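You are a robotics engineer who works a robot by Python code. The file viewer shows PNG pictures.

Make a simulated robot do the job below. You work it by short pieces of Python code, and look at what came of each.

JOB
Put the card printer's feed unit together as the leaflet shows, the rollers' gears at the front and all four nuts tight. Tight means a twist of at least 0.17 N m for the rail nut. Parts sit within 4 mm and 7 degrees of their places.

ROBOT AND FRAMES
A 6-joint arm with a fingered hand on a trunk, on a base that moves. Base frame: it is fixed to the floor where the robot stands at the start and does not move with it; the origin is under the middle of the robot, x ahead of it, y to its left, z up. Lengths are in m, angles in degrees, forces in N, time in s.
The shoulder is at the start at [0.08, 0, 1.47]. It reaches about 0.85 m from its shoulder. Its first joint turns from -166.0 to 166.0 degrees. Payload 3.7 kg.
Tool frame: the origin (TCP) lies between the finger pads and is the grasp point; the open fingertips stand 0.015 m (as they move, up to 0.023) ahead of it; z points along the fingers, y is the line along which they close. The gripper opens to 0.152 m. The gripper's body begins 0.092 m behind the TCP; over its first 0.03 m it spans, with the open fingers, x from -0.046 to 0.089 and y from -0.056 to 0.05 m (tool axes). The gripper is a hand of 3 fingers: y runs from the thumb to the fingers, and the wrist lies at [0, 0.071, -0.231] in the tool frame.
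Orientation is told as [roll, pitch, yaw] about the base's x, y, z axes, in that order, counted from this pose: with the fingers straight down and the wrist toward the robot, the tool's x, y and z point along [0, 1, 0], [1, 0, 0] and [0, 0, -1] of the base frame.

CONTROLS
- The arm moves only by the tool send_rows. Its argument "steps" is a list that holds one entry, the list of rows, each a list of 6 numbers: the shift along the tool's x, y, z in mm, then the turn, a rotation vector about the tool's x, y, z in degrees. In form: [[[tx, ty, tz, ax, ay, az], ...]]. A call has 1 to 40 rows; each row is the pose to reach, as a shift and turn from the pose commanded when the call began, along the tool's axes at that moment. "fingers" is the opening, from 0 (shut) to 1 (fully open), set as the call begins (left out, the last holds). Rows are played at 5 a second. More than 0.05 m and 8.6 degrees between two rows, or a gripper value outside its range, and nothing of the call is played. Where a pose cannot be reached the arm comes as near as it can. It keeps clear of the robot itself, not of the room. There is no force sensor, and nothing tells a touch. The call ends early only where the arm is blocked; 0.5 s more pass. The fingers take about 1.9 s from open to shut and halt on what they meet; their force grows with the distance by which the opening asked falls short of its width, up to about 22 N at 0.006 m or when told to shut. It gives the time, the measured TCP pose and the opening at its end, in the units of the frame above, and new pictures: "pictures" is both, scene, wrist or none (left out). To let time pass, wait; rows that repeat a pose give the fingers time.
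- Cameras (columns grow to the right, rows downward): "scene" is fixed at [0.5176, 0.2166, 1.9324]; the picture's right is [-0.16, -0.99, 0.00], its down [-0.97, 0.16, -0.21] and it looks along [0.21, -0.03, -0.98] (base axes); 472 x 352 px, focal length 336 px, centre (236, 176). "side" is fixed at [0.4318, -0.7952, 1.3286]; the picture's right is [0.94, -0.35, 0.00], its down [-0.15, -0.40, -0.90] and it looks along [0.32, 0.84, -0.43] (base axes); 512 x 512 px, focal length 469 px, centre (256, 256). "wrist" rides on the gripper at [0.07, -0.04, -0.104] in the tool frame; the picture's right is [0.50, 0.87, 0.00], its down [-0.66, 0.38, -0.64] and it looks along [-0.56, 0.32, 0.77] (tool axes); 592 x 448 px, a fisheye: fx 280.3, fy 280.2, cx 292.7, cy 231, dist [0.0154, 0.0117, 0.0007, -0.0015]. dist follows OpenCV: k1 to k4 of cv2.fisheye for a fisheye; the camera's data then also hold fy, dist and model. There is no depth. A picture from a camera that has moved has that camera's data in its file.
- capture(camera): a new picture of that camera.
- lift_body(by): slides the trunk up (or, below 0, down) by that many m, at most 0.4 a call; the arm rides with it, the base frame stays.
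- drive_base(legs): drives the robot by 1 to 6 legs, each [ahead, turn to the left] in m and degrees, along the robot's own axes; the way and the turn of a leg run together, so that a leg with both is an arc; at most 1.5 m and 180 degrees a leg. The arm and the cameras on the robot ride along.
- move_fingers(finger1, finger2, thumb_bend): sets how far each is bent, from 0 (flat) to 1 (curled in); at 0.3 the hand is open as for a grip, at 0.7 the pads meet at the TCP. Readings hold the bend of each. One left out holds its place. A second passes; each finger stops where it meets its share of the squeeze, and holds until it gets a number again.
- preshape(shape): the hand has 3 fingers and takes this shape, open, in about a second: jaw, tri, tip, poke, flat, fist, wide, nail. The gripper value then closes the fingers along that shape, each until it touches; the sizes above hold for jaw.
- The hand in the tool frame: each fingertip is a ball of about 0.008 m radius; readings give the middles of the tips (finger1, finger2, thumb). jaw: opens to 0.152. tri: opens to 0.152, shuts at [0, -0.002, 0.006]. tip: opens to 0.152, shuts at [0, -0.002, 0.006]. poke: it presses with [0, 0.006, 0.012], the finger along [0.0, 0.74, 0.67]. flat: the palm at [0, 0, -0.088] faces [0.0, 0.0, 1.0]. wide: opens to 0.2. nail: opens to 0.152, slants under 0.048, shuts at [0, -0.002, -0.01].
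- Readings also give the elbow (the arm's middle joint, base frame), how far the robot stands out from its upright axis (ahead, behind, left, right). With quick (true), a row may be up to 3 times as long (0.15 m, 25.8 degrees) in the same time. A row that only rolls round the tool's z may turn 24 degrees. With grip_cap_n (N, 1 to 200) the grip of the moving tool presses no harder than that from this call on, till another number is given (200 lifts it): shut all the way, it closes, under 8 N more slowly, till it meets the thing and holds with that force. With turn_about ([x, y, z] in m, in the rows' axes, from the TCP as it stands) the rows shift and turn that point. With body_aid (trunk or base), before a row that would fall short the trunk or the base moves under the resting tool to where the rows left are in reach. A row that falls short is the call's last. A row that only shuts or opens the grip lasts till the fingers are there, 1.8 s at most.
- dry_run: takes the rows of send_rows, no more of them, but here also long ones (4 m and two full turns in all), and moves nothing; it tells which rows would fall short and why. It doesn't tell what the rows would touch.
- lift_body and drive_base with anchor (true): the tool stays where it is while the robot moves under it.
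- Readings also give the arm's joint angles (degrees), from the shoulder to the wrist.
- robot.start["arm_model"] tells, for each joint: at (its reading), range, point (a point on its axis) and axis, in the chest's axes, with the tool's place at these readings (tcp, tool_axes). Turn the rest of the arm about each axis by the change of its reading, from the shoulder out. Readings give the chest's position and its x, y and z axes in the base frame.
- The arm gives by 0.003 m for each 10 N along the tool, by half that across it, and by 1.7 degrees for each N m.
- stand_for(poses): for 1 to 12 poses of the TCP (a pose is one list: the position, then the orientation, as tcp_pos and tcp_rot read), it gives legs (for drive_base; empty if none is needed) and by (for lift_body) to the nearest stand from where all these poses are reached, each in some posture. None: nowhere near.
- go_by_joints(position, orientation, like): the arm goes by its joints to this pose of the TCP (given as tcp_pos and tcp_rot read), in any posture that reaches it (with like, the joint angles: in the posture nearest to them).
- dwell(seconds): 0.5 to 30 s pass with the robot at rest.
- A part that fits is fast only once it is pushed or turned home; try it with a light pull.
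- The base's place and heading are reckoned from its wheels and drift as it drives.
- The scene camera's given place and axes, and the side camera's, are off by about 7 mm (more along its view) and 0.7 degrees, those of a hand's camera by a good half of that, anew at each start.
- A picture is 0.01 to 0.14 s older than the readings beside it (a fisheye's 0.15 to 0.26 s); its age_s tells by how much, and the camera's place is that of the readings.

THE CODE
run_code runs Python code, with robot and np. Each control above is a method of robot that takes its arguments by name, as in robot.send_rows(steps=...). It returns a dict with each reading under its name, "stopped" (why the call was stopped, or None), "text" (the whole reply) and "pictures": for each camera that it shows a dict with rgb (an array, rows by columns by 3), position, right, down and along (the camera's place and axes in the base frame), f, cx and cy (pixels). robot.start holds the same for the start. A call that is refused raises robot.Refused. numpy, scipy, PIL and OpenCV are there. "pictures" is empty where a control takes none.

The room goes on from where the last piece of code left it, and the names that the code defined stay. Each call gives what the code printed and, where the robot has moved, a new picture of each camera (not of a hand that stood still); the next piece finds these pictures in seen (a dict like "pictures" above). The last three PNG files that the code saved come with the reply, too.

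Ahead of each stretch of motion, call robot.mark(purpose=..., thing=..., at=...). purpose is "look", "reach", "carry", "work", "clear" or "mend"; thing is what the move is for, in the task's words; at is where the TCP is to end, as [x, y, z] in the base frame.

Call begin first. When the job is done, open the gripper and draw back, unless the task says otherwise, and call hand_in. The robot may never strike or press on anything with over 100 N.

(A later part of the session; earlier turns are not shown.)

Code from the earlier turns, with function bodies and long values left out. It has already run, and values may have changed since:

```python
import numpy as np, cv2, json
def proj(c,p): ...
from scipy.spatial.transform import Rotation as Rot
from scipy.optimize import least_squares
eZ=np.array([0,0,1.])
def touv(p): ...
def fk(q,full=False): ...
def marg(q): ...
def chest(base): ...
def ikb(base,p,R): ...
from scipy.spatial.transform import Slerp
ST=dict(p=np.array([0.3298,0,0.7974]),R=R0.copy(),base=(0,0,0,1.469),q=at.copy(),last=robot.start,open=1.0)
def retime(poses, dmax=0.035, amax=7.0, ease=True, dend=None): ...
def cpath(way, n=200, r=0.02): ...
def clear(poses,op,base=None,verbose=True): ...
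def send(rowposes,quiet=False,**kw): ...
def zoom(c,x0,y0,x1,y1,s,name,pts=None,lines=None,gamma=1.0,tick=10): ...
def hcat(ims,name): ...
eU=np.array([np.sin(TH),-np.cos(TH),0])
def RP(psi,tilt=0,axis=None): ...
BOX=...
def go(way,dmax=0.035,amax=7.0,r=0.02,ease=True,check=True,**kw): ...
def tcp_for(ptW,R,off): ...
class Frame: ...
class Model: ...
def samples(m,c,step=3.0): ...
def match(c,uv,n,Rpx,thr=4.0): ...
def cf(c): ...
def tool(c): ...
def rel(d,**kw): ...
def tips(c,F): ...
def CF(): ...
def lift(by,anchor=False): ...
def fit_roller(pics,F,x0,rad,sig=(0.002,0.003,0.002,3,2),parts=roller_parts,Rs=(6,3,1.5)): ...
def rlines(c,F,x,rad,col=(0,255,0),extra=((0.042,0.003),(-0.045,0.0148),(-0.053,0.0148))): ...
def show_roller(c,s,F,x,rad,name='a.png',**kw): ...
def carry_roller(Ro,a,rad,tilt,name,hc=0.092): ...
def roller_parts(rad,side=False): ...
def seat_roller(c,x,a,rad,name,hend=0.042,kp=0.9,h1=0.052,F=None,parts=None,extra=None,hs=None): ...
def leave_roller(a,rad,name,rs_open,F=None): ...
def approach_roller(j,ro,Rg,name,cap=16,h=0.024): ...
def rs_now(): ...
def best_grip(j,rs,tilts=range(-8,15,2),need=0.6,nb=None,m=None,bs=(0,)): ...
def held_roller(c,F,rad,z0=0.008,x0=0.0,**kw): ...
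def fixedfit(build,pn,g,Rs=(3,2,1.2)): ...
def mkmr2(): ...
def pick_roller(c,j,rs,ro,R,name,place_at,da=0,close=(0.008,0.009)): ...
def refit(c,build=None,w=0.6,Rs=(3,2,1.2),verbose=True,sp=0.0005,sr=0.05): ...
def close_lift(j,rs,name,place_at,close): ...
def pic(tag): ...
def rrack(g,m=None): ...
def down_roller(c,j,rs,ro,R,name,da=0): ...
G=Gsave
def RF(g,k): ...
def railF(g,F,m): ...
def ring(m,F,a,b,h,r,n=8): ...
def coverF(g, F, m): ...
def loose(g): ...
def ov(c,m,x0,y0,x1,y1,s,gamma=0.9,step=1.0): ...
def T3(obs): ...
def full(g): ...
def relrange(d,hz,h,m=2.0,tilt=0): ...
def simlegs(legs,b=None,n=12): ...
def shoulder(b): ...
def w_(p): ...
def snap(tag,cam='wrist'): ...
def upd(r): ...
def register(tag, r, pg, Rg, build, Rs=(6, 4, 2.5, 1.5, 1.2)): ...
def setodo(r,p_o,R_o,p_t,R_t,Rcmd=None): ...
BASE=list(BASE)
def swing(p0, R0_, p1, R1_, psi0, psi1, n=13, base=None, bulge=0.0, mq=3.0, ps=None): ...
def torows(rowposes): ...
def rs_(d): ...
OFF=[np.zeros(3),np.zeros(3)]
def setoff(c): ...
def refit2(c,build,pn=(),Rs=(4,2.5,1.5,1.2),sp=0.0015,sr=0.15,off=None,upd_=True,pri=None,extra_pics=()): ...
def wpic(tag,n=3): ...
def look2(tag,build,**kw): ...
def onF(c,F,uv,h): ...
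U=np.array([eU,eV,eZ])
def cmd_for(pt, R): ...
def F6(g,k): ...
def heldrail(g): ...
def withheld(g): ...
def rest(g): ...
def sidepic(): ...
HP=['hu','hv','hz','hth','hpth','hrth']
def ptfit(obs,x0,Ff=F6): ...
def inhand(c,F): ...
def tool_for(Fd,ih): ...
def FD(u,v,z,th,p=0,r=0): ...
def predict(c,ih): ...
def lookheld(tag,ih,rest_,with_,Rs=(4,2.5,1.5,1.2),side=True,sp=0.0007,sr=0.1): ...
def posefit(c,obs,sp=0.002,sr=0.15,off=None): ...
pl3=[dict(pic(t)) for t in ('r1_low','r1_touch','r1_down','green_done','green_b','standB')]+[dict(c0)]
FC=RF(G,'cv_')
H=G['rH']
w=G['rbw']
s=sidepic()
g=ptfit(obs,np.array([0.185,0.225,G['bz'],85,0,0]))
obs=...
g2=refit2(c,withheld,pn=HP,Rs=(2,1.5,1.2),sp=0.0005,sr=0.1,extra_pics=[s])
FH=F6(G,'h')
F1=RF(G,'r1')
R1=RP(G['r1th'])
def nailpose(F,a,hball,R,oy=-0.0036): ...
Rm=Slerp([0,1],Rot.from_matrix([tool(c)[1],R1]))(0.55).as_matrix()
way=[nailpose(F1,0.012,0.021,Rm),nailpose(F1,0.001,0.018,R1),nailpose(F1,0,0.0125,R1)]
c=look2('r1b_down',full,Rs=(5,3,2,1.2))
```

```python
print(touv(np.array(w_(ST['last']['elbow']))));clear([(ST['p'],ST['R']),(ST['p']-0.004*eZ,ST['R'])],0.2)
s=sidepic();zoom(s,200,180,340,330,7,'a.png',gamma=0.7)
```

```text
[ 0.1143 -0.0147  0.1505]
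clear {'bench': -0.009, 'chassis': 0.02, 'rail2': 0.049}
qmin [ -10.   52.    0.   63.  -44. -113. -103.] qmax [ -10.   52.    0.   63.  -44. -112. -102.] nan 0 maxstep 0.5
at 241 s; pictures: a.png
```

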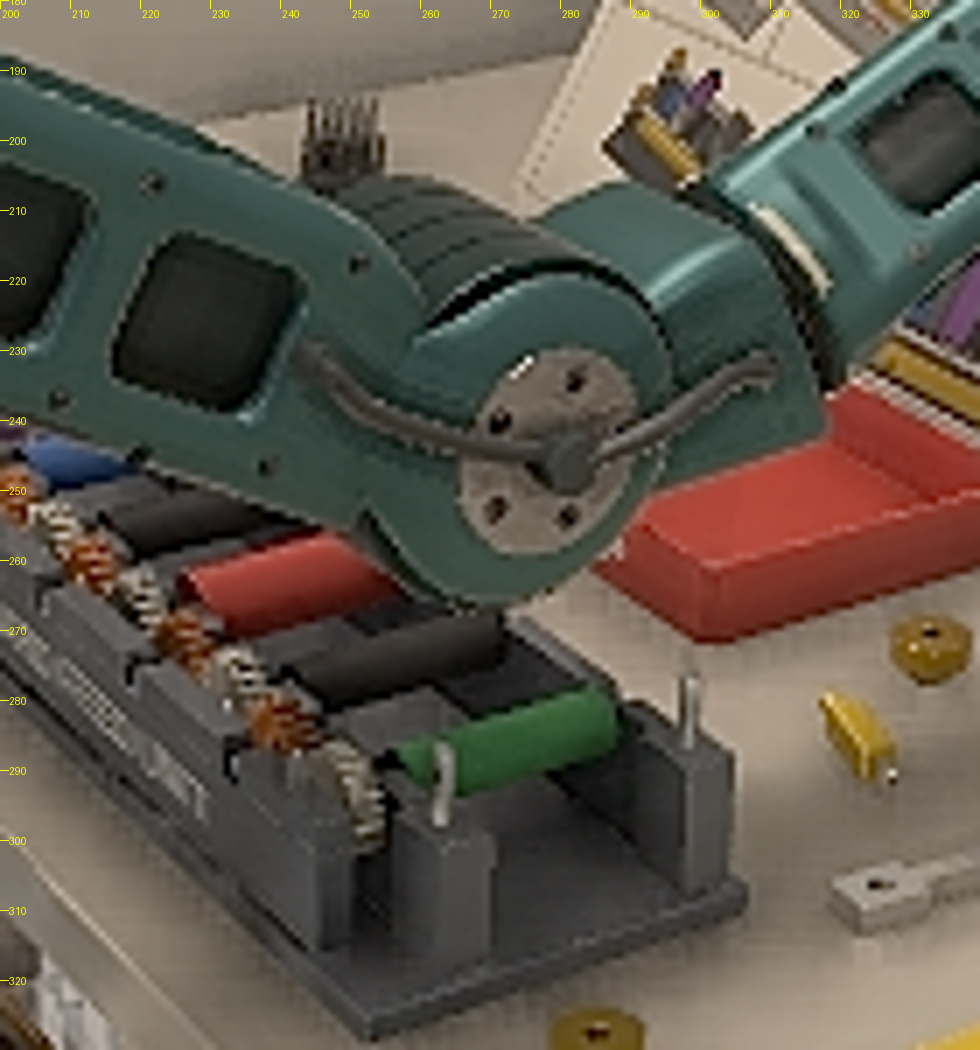

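```python
r=rel(-0.0031*eZ,dmax=0.003)
c=look2('r1b_touch',full,Rs=(3,2,1.2));print(tips(c,F1))
r=send([(ST['p'],ST['R'])]*5,fingers=0.072,grip_cap_n=10);print(r['fingertips'])
c=wpic('r1b_shut');s=sidepic();G.update(hu=G['r1u'],hv=G['r1v'],hth=G['r1th'],hz=G['bz'],hpth=0,hrth=0)
g2=refit2(c,withheld,pn=HP,Rs=(4,2.5,1.5,1.2),sp=0.0005,sr=0.1,extra_pics=[s]);G.update({k:g2[k] for k in HP});FH=F6(G,'h');print(tips(c,FH))
ov(c,withheld(G),130,0,500,360,3.2).save('a.png')
```

```text
t 242.3 stop None err [ 1.3 -1.6 -2.2] rot 0.35 open 0.0281 bend [0.68, 0.67, 0.54] q [-9.8, 52.4, 0.0, 61.9, -43.7, -111.9, -102.4] hz 1.1851
r1b_touch n 466 mad 0.19 d [-3.5 -4.6  1.4] [ 0.03  0.1  -0.38]
r1b_touch true-cmd uvh [ 6.3 -3.3 -0.7] [-0.42  0.19 -0.29]
[[-20.6  16.6  10.3]
 [ 20.3  16.8  10.1]
 [ -0.8 -19.1   9.2]]
t 244.8 stop None err [ 1.3 -2.  -1.7] rot 0.3 open 0.0118 bend [0.74, 0.74, 0.59] q [-9.8, 52.4, 0.0, 61.9, -43.7, -111.9, -102.4] hz 1.1851
[[0.0099, 0.0057, -0.0107], [-0.0098, 0.0058, -0.0119], [-0.0004, -0.0153, -0.01]]
r1b_shut n 439 mad 0.20 d [-3.3 -5.2  0.9] [-0.08  0.09 -0.43]
side n 792 mad 0.21 d [ -8.2 -13.1   2.1] [-0.47  0.2  -0.78]
r1b_shut true-cmd uvh [ 7.4 -3.3 -0.6] [-0.41  0.1  -0.37]
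{'hu': 187.48, 'hv': 226.12, 'hz': -5.16, 'hth': 85.57, 'hpth': 0.07, 'hrth': -0.2}
[[-10.5  10.   11.5]
 [  9.2  10.1  12.6]
 [ -0.2 -11.   10.8]]
at 245 s; pictures: scene, wrist, side, a.png
```

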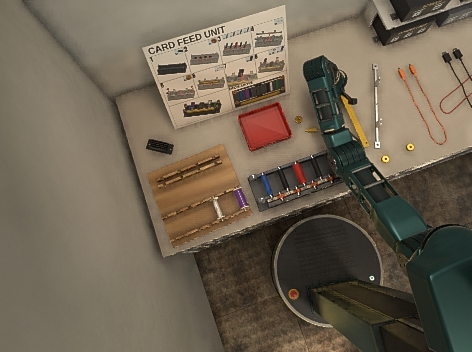

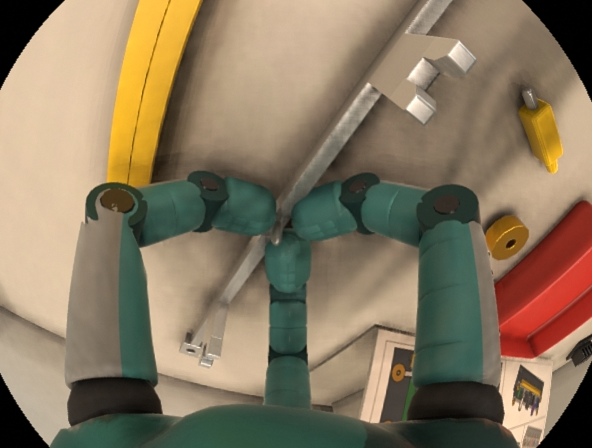

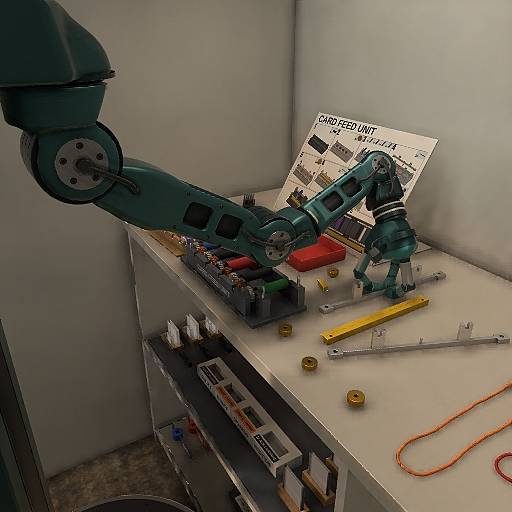

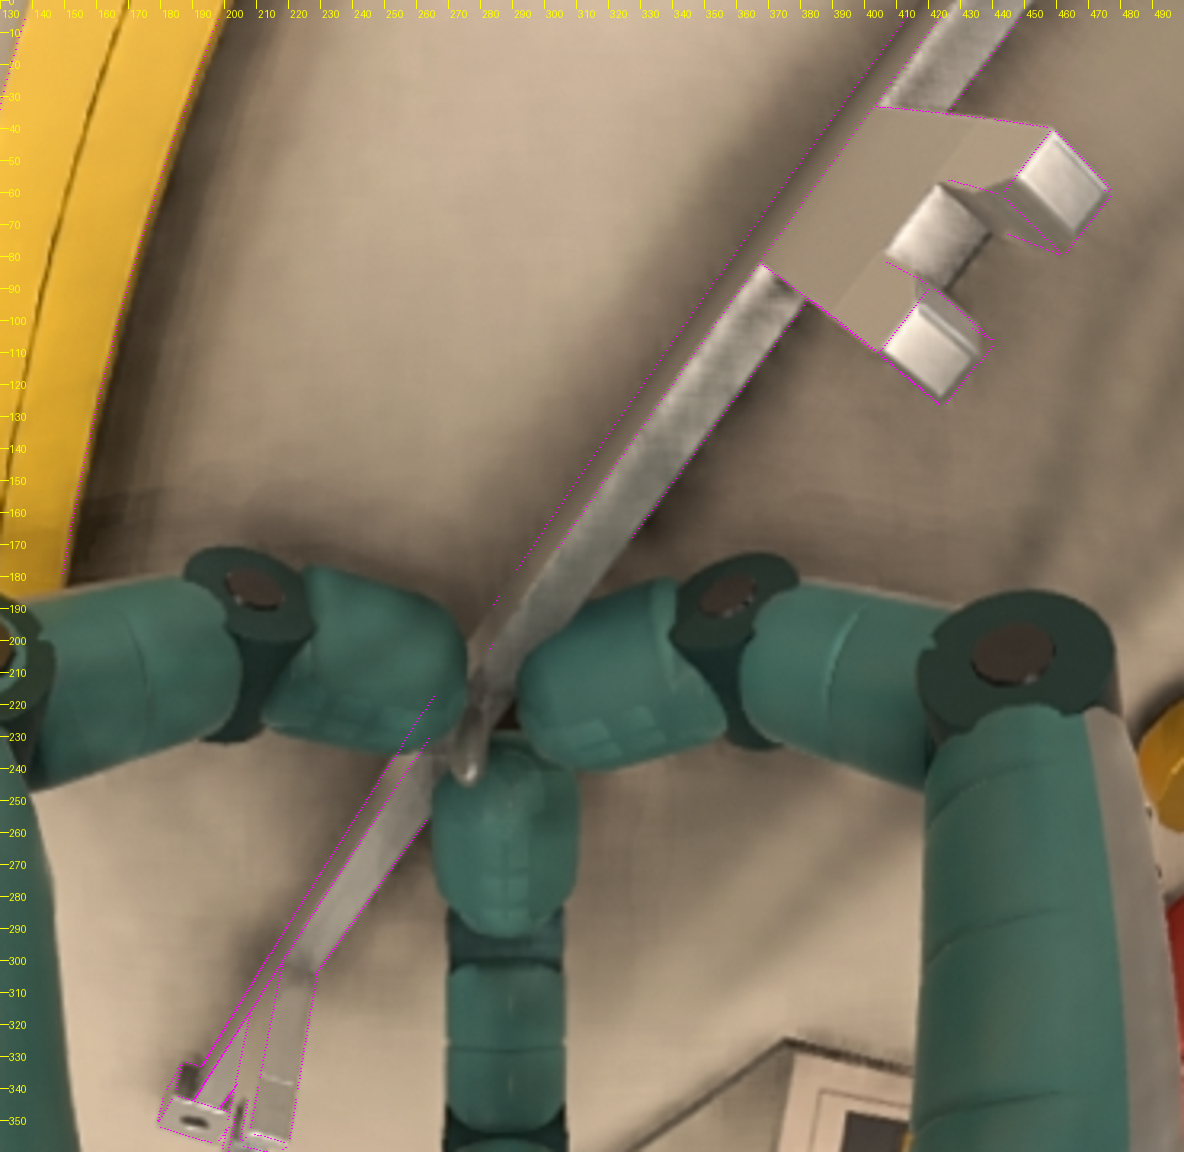

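```python
ih=inhand(c,FH)
robot.mark(purpose='carry',thing='back rail',at=CF()(0,G['bw'],0.052).tolist())
p0=ST['p'].copy();r=send([(p0+h*eZ,ST['R']) for h in (0.0015,0.004,0.006)]);print(r['fingertips'])
c,s=lookheld('r1b_lift',ih,rest,withheld,Rs=(6,4,2.5,1.5,1.2));FH=F6(G,'h');print(tips(c,FH))
hcat([ov(c,withheld(G),130,0,500,380,2.4),ov(s,withheld(G),310,235,460,335,6)],'a.png')
```

```text
t 245.8 stop None err [ 0.6 -0.5 -2.4] rot 0.35 open 0.0106 bend [0.74, 0.73, 0.59] q [-9.9, 52.8, 0.0, 62.3, -44.0, -112.5, -102.9] hz 1.1852
[[0.0099, 0.0057, -0.0107], [-0.0112, 0.0055, -0.011], [-0.0001, -0.0139, -0.0101]]
r1b_lift n 77 mad 0.36 d [-3.1 -7.1 -0.4] [ 0.13  0.08 -0.52]
r1b_lift true-cmd uvh [ 7.  -3.3 -3.5] [-0.37  0.2  -0.36]
pred [187.09 226.12  -2.04  85.58   0.1   -0.09]
r1b_lift n 451 mad 0.20 d [-2.9 -5.9  1.3] [ 0.06  0.13 -0.6 ]
side n 786 mad 0.23 d [ -8.2 -13.1   2.1] [-0.47  0.2  -0.78]
r1b_lift true-cmd uvh [ 5.9 -2.9 -1.8] [-0.43  0.14 -0.45]
{'hu': 186.79, 'hv': 226.48, 'hz': -3.78, 'hth': 85.61, 'hpth': 0.08, 'hrth': -8.42}
[[-10.5   8.6  16.3]
 [ 10.6   8.3  16.5]
 [ -0.6 -10.7  12.8]]
at 246 s; pictures: scene, wrist, side, a.png
```

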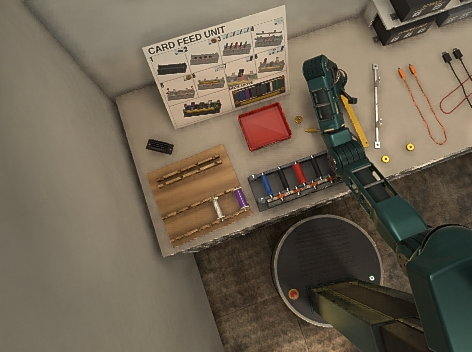

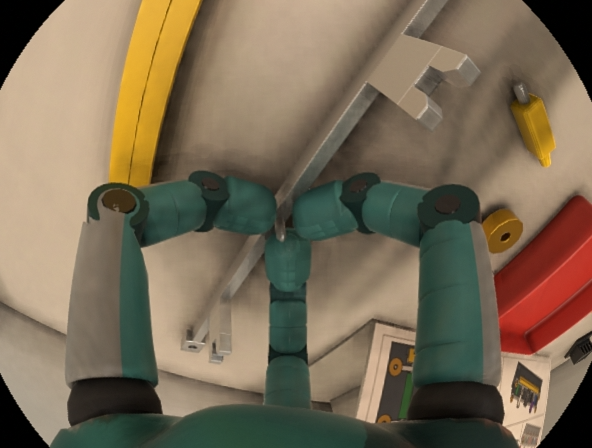

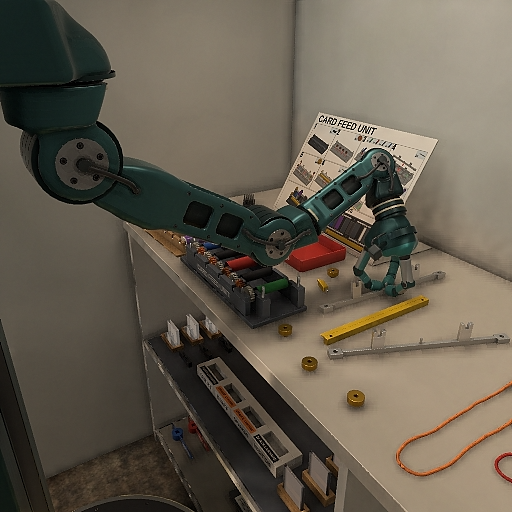

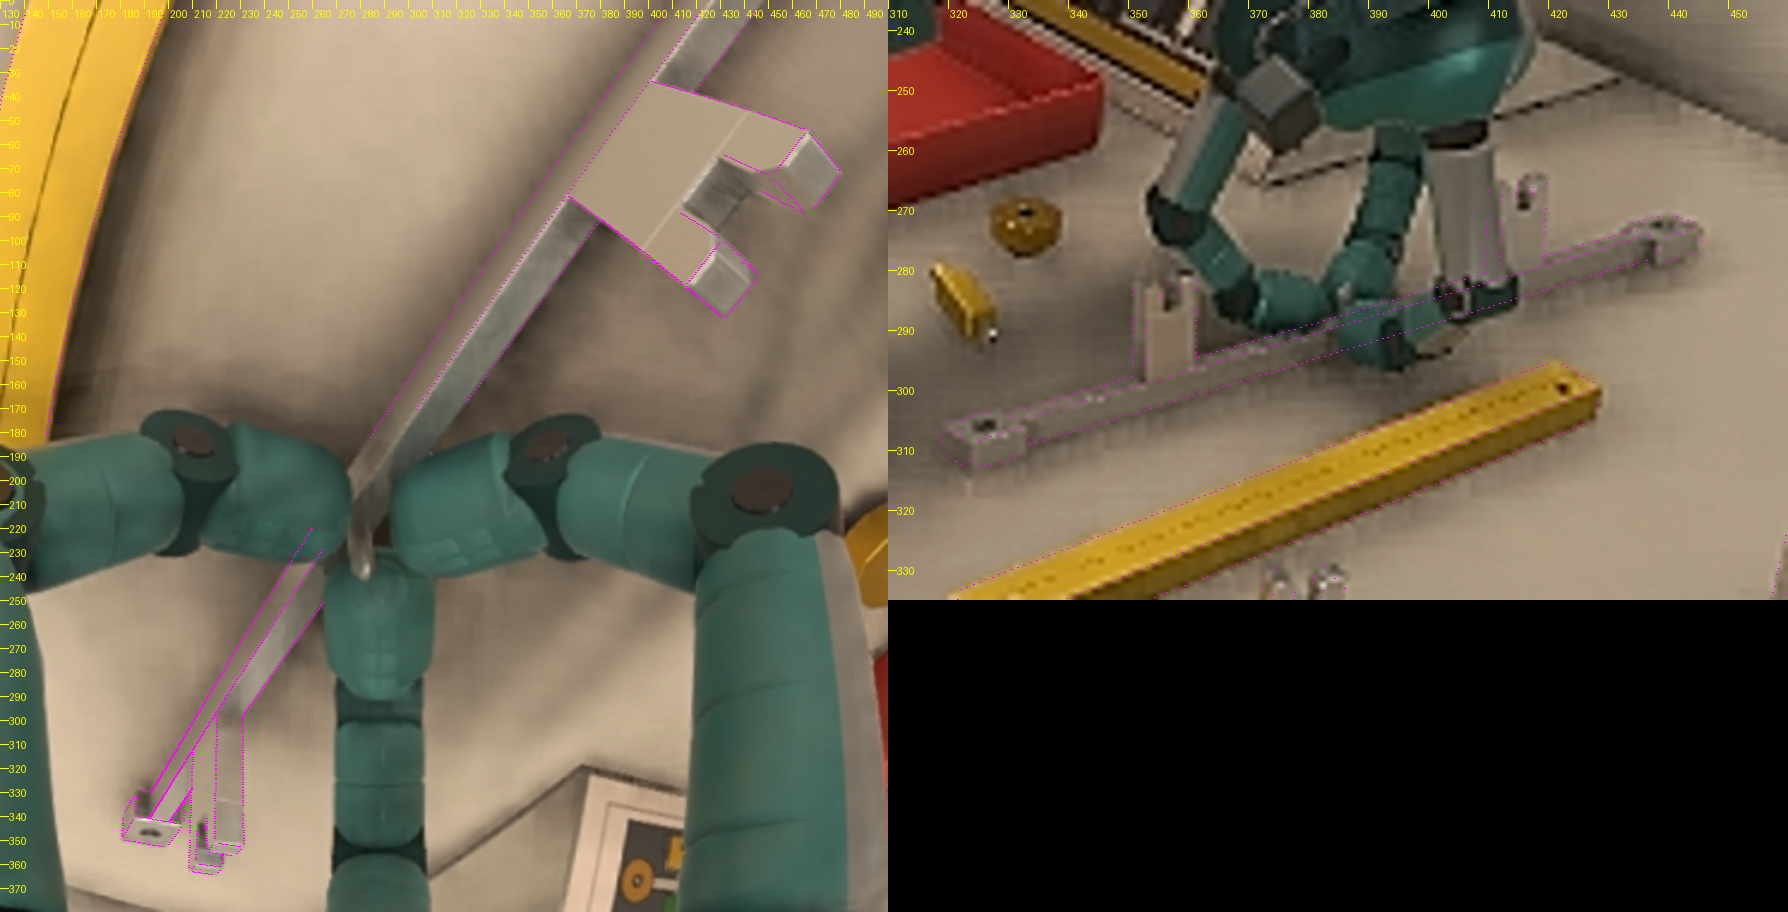

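```python
robot.mark(purpose='mend',thing='back rail',at=p0.tolist())
pT=p0-0.0004*eZ+0.0008*eU
r=send([(pT+h*eZ,ST['R']) for h in (0.005,0.003,0.001,0)],fingers=0.125);print(r['fingertips'])
r=send([(ST['p'],ST['R'])]*7,fingers=0,grip_cap_n=6);print(r['fingertips'])
c=wpic('r1c_shut');s=sidepic();G.update(hz=G['bz'],hpth=0,hrth=0);OFF[0]=np.array([6.8,-3.2,-0.7])@U/1000
g2=refit2(c,withheld,pn=HP,Rs=(5,3,2,1.5,1.2),sp=0.0007,sr=0.1,extra_pics=[s]);G.update({k:g2[k] for k in HP});FH=F6(G,'h');print(tips(c,FH))
ov(c,withheld(G),130,0,500,360,3.2).save('a.png')
```

```text
t 246.9 stop None err [ 1.4 -1.1 -1.3] rot 0.35 open 0.0184 bend [0.71, 0.71, 0.57] q [-9.7, 52.5, 0.0, 61.6, -43.7, -111.7, -102.3] hz 1.1852
[[0.0155, 0.0096, -0.0099], [-0.015, 0.0089, -0.0104], [0.0007, -0.0183, -0.0092]]
t 248.7 stop None err [ 1.2 -1.2 -1.6] rot 0.35 open 0.008 bend [0.75, 0.75, 0.59] q [-9.7, 52.5, 0.0, 61.6, -43.7, -111.7, -102.3] hz 1.1851
[[0.0079, 0.0041, -0.0118], [-0.0077, 0.0045, -0.0097], [-0.0002, -0.0145, -0.0102]]
r1c_shut n 383 mad 0.20 d [-4.8 -5.4  1.6] [-0.06  0.14 -0.65]
side n 791 mad 0.23 d [ -8.2 -13.1   2.1] [-0.47  0.2  -0.78]
r1c_shut true-cmd uvh [ 6.8 -3.4 -0.8] [-0.49  0.12 -0.48]
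{'hu': 188.59, 'hv': 226.27, 'hz': -5.51, 'hth': 85.32, 'hpth': 0.32, 'hrth': -2.5}
[[-8.8  8.7 12.8]
 [ 6.8  9.3 10.6]
 [-0.7 -9.7 10.4]]
at 249 s; pictures: scene, wrist, side, a.png
```

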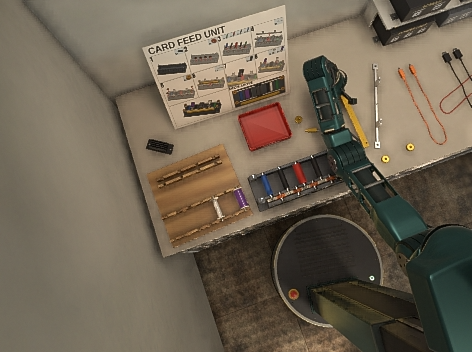

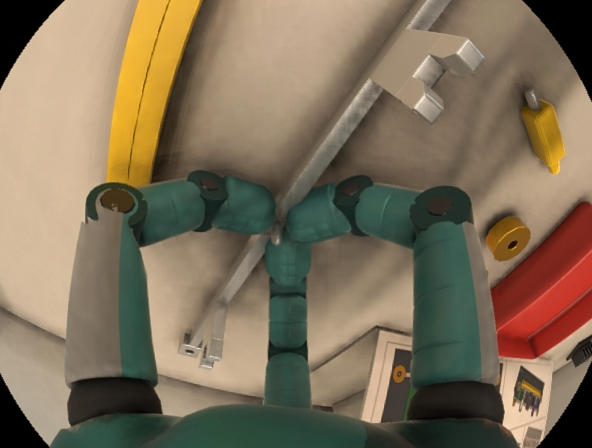

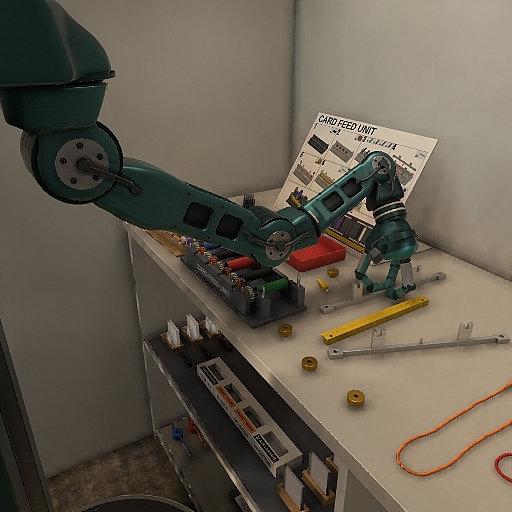

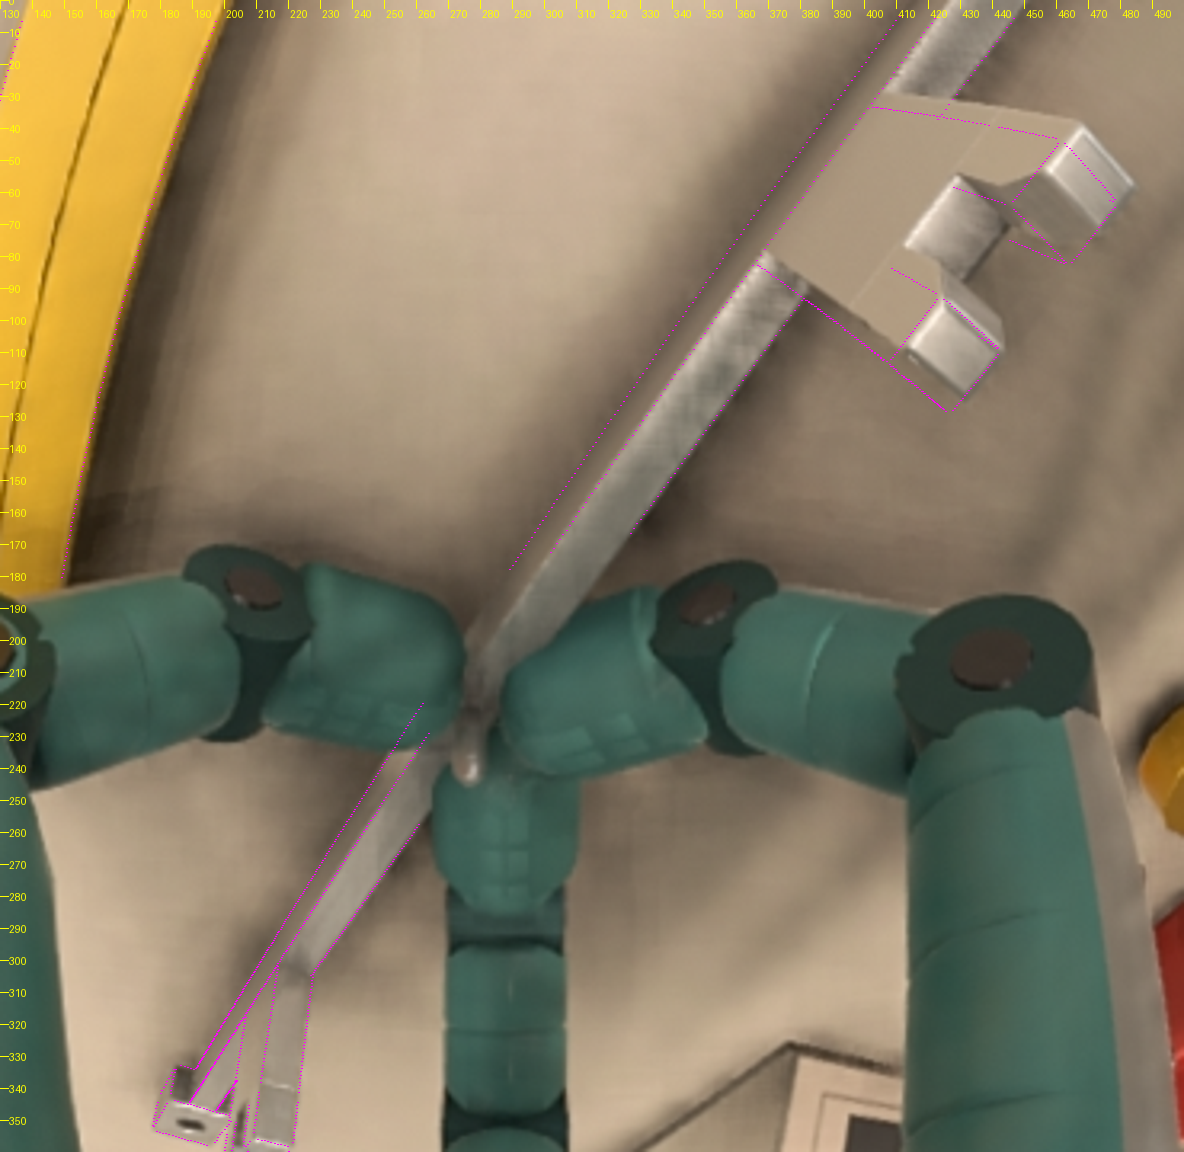

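```python
def edgescore(c,m):
    cc_=cf(c);I,Tt,uv,n=samples(m,cc_,2.5)
    if len(I)==0: return 0
    q,ok=match(c,uv,n,1.5);e=np.abs(((q-uv)*n).sum(1));E=np.array(m.E);L=np.linalg.norm(E[I,1]-E[I,0],axis=1)
    return float((ok*np.exp(-0.5*(e/0.6)**2)*np.where(L<0.04,2.0,0.7)).sum())
def rigid(pics,shape,F0,Rs=(4,2.5,1.5,1.2),sig=(0.004,0.004,0.004,8,3,3),occ=None):
    # shape(F,m) adds the part; x: shift along the part's axes, turn about them
    I0=Frame(0,0,0);I0.o=np.zeros(3);I0.M=np.eye(3);EL=np.array(shape(I0,Model()).E);sig=np.array(sig,float)
    def fr(x):
        F=Frame(0,0,0);F.o=F0.o+x[:3]@F0.M;F.M=(F0.M.T@Rot.from_rotvec(np.radians(x[3:])).as_matrix()).T;return F
    x=np.zeros(6);cams=[cf(c) for c in pics]
    for Rp in Rs:
        m=shape(fr(x),Model());Ms=[]
        if occ: m.Bx=m.Bx+occ.Bx
        for c,cc_ in zip(pics,cams):
            I,Tt,uv,n=samples(m,cc_,2.5 if c.get('model') else 1.5);q,ok=match(c,uv,n,Rp if c.get('model') else max(1.2,Rp/2.5))
            L=np.linalg.norm(EL[I,1]-EL[I,0],axis=1)
            Ms.append((cc_,(EL[I,0]+(EL[I,1]-EL[I,0])*Tt[:,None])[ok],q[ok],n[ok],np.where(L<0.04,1.0,0.6)[ok]))
        sc_=max(0.35,Rp/4)
        def res(y):
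            F=fr(y*sig);r=[]
            for cc_,P_,q,n,w_2 in Ms:
                e=((proj(cc_,F.o+P_@F.M)-q)*n).sum(1)/sc_;r.append(np.sign(e)*np.sqrt(2*np.log1p(e*e/2))*0.6*w_2)
            return np.r_[np.concatenate(r),y]
        x=least_squares(res,x/sig,max_nfev=10,diff_step=None).x*sig
    F=fr(x);m=shape(F,Model());return F,sum(edgescore(c,m) for c in pics)
def rigid_ms(pics,shape,F0,starts,**kw):
    out=[]
    for x in starts:
        x=np.array(x,float);F=Frame(0,0,0);F.o=F0.o+x[:3]*1e-3@F0.M;F.M=(F0.M.T@Rot.from_rotvec(np.radians(x[3:])).as_matrix()).T
        out.append(rigid(pics,shape,F,**kw))
    out.sort(key=lambda o:-o[1]);print('scores',[round(o[1]) for o in out]);return out[0][0]
def setG(F,k='h'):
    o=touv(F.o);M=U@F.M.T
    G.update({k+'u':o[0],k+'v':o[1],k+'z':o[2],k+'th':np.degrees(np.arctan2(M[1,0],M[0,0])),k+'pth':np.degrees(np.arcsin(M[2,0])),k+'rth':np.degrees(np.arctan2(M[2,1],M[2,2]))})
    print('pose',np.round([G[k+n]*(1 if n.endswith('th') else 1000) for n in ('u','v','z','th','pth','rth')],2))
railS=lambda F,m:railF(G,F,m)
ST6=[(0,0,0,0,0,0),(2.5,0,0,0,0,0),(-2.5,0,0,0,0,0),(0,0,0,7,0,0),(0,0,0,-7,0,0),(0,0,-2.5,0,0,0),(0,0,-2.5,10,0,0),(0,0,-2.5,-10,0,0),(0,0,0,0,1.5,0),(0,0,0,0,-1.5,0),(0,0,0,0,0,1.2),(0,0,0,0,0,-1.2)]
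def Fpred(c,ih):
    p,R=tool(c);F=Frame(0,0,0);F.o=p+R@ih[0];F.M=(R@ih[1]).T;return F
import time;t0=time.time();FH=rigid_ms([c,s],railS,FH,ST6);setG(FH);print(tips(c,FH),time.time()-t0)
ih=inhand(c,FH)
robot.mark(purpose='carry',thing='back rail',at=CF()(0,G['bw'],0.052).tolist())
p0=ST['p'].copy();r=send([(p0+h*eZ,ST['R']) for h in (0.0015,0.004,0.007)]);print(r['fingertips'])
c=wpic('r1c_lift');s=sidepic();refit2(c,rest,Rs=(3,2,1.2),sp=0.0005,sr=0.07,off=[OFF[0]-0.0008*eZ,OFF[1]])
FH=rigid_ms([c,s],railS,Fpred(c,ih),ST6);setG(FH);print(tips(c,FH))
hcat([ov(c,withheld(G),130,0,500,380,2.4),ov(s,withheld(G),310,235,460,335,6)],'a.png')
```

```text
scores [681, 670, 561, 557, 544, 500, 497, 469, 381, 340, 314, 267]
pose [188.7  224.65  -4.65  85.4    0.19  -2.13]
[[-7.2  9.1 11.9]
 [ 8.4  9.6  9.7]
 [ 0.9 -9.4  9.6]] 3.7013566493988037
t 249.8 stop None err [ 1.6 -0.  -1.8] rot 0.35 open 0.0075 bend [0.75, 0.75, 0.59] q [-9.8, 52.9, 0.0, 62.3, -44.0, -112.5, -103.1] hz 1.1851
[[0.0081, 0.0042, -0.0114], [-0.0077, 0.0045, -0.0097], [-0.0002, -0.0145, -0.0102]]
r1c_lift n 74 mad 0.13 d [-4.2 -5.3  1.3] [-0.    0.05 -0.7 ]
r1c_lift true-cmd uvh [ 6.8 -3.4 -1.2] [-0.49  0.11 -0.49]
scores [759, 759, 755, 734, 730, 707, 640, 575, 492, 389, 386, 324]
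pose [188.93 224.62   1.87  84.67   0.49  -3.31]
[[-7.5  9.1 11.7]
 [ 8.3  9.7  9.9]
 [ 1.1 -9.4  9.4]]
at 250 s; pictures: scene, wrist, side, a.png
```

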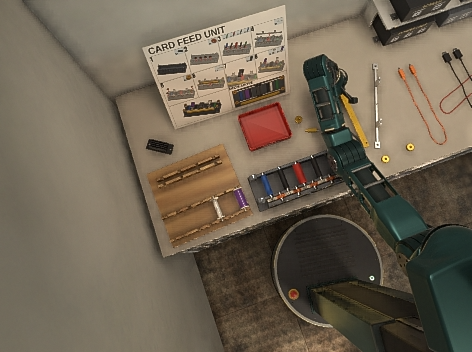

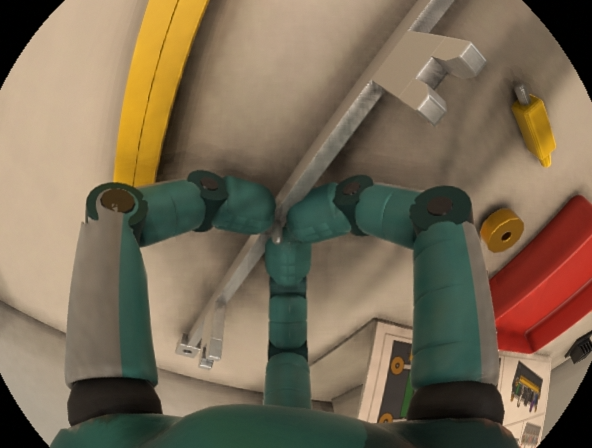

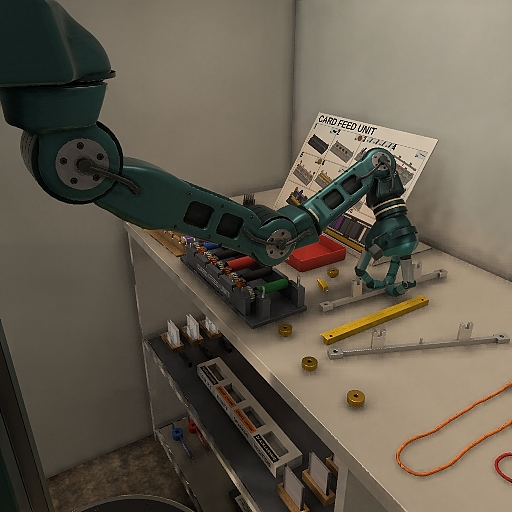

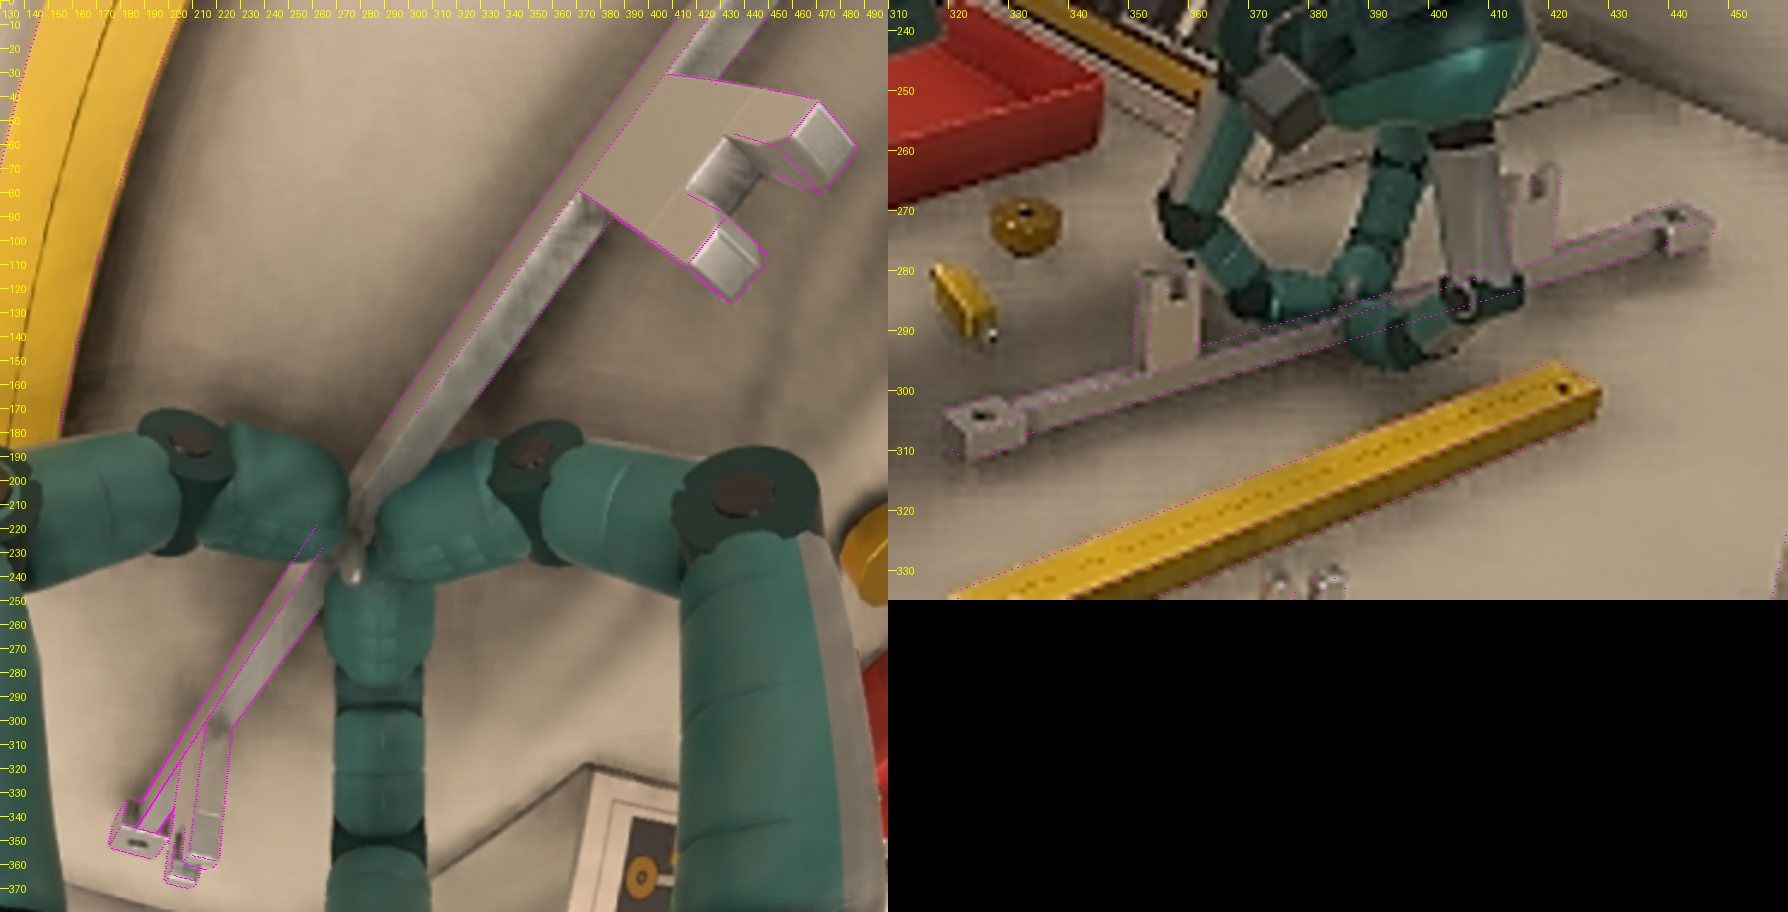

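```python
ih=inhand(c,FH)
def CFD(a,b,h,th=0,p=0,r=0):
    o=touv(CF()(a,b,h));return FD(o[0],o[1],o[2],G['cth']+th,p,r)
LZ=0.135
OFFc=[np.array([3.0,-1.5,-0.5])@U/1000,OFF[1].copy()]
def cmd2(Fd,ih,off):
    p,R=tool_for(Fd,ih);return p-off[0],Rot.from_rotvec(-off[1]).as_matrix()@R
way=[cmd2(FD(0.14,0.15,0.125,112,0,-2),ih,OFF),cmd2(FD(0.05,0.075,0.105,158),ih,OFFc),cmd2(CFD(0,G['bw'],0.092,180),ih,OFFc),cmd2(CFD(0,G['bw'],0.078,180),ih,OFFc)]
b2=(*BASE,ST['base'][3]+LZ)
path=cpath([(ST['p']+LZ*eZ,ST['R'])]+way,r=0.04);rows=retime(path,0.02,5.0);print(len(rows));qs=clear(rows,0.05,base=b2)
print(min(marg(q) for q in qs),qs[-1].round(0))
for (p,R) in rows[::4]:
    F=Frame(0,0,0);F.o=p+R@ih[0];F.M=(R@ih[1]).T;print((touv(F(0.156,0,0))*1000).round(0),(touv(F(-0.156,0,0))*1000).round(0))
pe,Re=cmd2(CFD(0,G['bw'],0.052,180),ih,OFFc);clear([(pe,Re)],0.05,base=b2)
```

```text
22
clear {'chassis': -0.006, 'tray': 0.058}
qmin [ -33.   13.    0.   67.  -45. -114. -165.] qmax [ -10.   50.    0.  126.  -15. -103. -106.] nan 0 maxstep 7.2
1.1292524892294722 [ -33.   13.    0.  125.  -15. -103. -165.]
[185. 377. 140.] [171.  66. 135.]
[ 98. 319. 130.] [188.  20. 127.]
[ 17. 258. 121.] [200.   5. 120.]
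[-55. 189. 112.] [200.  10. 112.]
[-116.  110.  102.] [184.  24. 102.]
[-159.   38.   84.] [153.  40.  85.]
clear {'bench': 0.036, 'chassis': -0.011, 'tray': 0.046}
qmin [ -33.   10.    0.  122.  -15.  -97. -163.] qmax [ -33.   10.    0.  122.  -15.  -97. -163.] nan 0 maxstep 0
at 250 s; pictures: none, as the robot has not moved
```

```python
def armclear(poses,base=None):
    base=base or ST['base'];out=9
    for p,R in poses:
        q=ikb(base,p,R);o,Rb=chest(base);ps=fk(q,True)[2];S_=o+Rb@np.array([0.08,0,0]);E=o+Rb@ps[2];Wr=o+Rb@ps[4]
        C=np.array([touv(x) for x in [E+(Wr-E)*t for t in (0,0.33,0.66)]+[E+(S_-E)*t for t in (0.25,0.5)]]);rad=np.array([0.055,0.05,0.05,0.055,0.06])
        for k,(lo,hi) in BOX.items(): out=min(out,(np.linalg.norm(np.maximum(np.maximum(np.array(lo)-C,C-np.array(hi)),0),axis=1)-rad).min())
    return out
def go(way,dmax=0.035,amax=7.0,r=0.02,ease=True,check=True,**kw):
    path=cpath([(ST['p'],ST['R'])]+way,r=r)
    if callable(dmax): dmax=np.array([dmax(p) for p,R in path[1:]])
    rows=retime(path,dmax,amax,ease)
    if check:
        qs=clear(rows,kw.get('fingers',ST['open']),verbose=False)
        assert np.isfinite(qs).all() and min(marg(q) for q in qs)>0.5,(qs[np.argmin([marg(q) if np.isfinite(q).all() else -99 for q in qs])])
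        ac=armclear(rows);assert ac>0.015,('arm clearance',ac)
    return send(rows,**kw)
way[0]=cmd2(FD(0.145,0.135,0.12,112,0,-2),ih,OFF)
path=cpath([(ST['p']+LZ*eZ,ST['R'])]+way,r=0.04);rows=retime(path,0.02,5.0);qs=clear(rows,0.05,base=b2);print(armclear(rows,b2),armclear([(pe,Re)],b2),min(marg(q) for q in qs))
assert min(marg(q) for q in qs)>0.5 and armclear([(pe,Re)],b2)>0.015
r=lift(LZ);print(r['fingertips'])
r=go(way,dmax=0.02,amax=5,r=0.04);print(r['fingertips'])
c=wpic('r1_over');s=sidepic()
hcat([zoom(c,0,0,592,448,1.6,None,tick=50),zoom(s,170,200,330,320,6,None,gamma=0.7)],'a.png')
```

```text
clear {'chassis': -0.006, 'tray': 0.058}
qmin [ -33.   13.    0.   68.  -45. -115. -165.] qmax [ -10.   50.    0.  126.  -15. -103. -106.] nan 0 maxstep 8.0
0.06909495403657004 0.09803044009042085 0.47630076937780075
Traceback (most recent call last):
  File "code138", line 19, in <module>
    assert min(marg(q) for q in qs)>0.5 and armclear([(pe,Re)],b2)>0.015
           ^^^^^^^^^^^^^^^^^^^^^^^^^^^^^^^^^^^^^^^^^^^^^^^^^^^^^^^^^^^^^
AssertionError
at 250 s; pictures: none, as the robot has not moved
```

```python
way[0]=cmd2(FD(0.148,0.14,0.115,116,0,-2),ih,OFF)
path=cpath([(ST['p']+LZ*eZ,ST['R'])]+way,r=0.04);rows=retime(path,0.02,5.0);qs=clear(rows,0.05,base=b2);print(min(marg(q) for q in qs))
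for (p,R) in rows[:12:2]:
    F=Frame(0,0,0);F.o=p+R@ih[0];F.M=(R@ih[1]).T;print((touv(F(0.156,0,0))*1000).round(0))
assert min(marg(q) for q in qs)>1.5
r=lift(LZ);print(r['fingertips'])
r=go(way,dmax=0.02,amax=5,r=0.04);print(r['fingertips'])
c=wpic('r1_over');s=sidepic()
hcat([zoom(c,0,0,592,448,1.6,None,tick=50),zoom(s,170,200,330,320,6,None,gamma=0.7)],'a.png')
```

```text
clear {'chassis': -0.006, 'tray': 0.058}
qmin [ -33.   13.    0.   67.  -44. -113. -165.] qmax [ -10.   50.    0.  126.  -15. -103. -106.] nan 0 maxstep 7.1
1.7974418239745944
[186. 377. 139.]
[147. 351. 132.]
[109. 320. 125.]
[ 69. 287. 119.]
[ 29. 256. 115.]
[-12. 223. 112.]
t 252.1 stop None err [ 0.3 -0.3 -2.4] rot 0.43 open 0.0074 bend [0.75, 0.75, 0.59] q [-9.8, 52.9, 0.0, 62.6, -44.0, -112.8, -103.3] hz 1.3178
[[0.0086, 0.0038, -0.0116], [-0.0077, 0.0045, -0.0097], [-0.0002, -0.0145, -0.0102]]
t 256.9 stop None err [ 1.  -1.4  1.3] rot 0.32 open 0.0074 bend [0.75, 0.75, 0.59] q [-32.1, 13.3, 0.0, 125.4, -14.3, -103.4, -165.2] hz 1.3179
[[0.0082, 0.0043, -0.0121], [-0.0077, 0.0045, -0.0097], [-0.0002, -0.0145, -0.0102]]
at 257 s; pictures: scene, wrist, side, a.png
```

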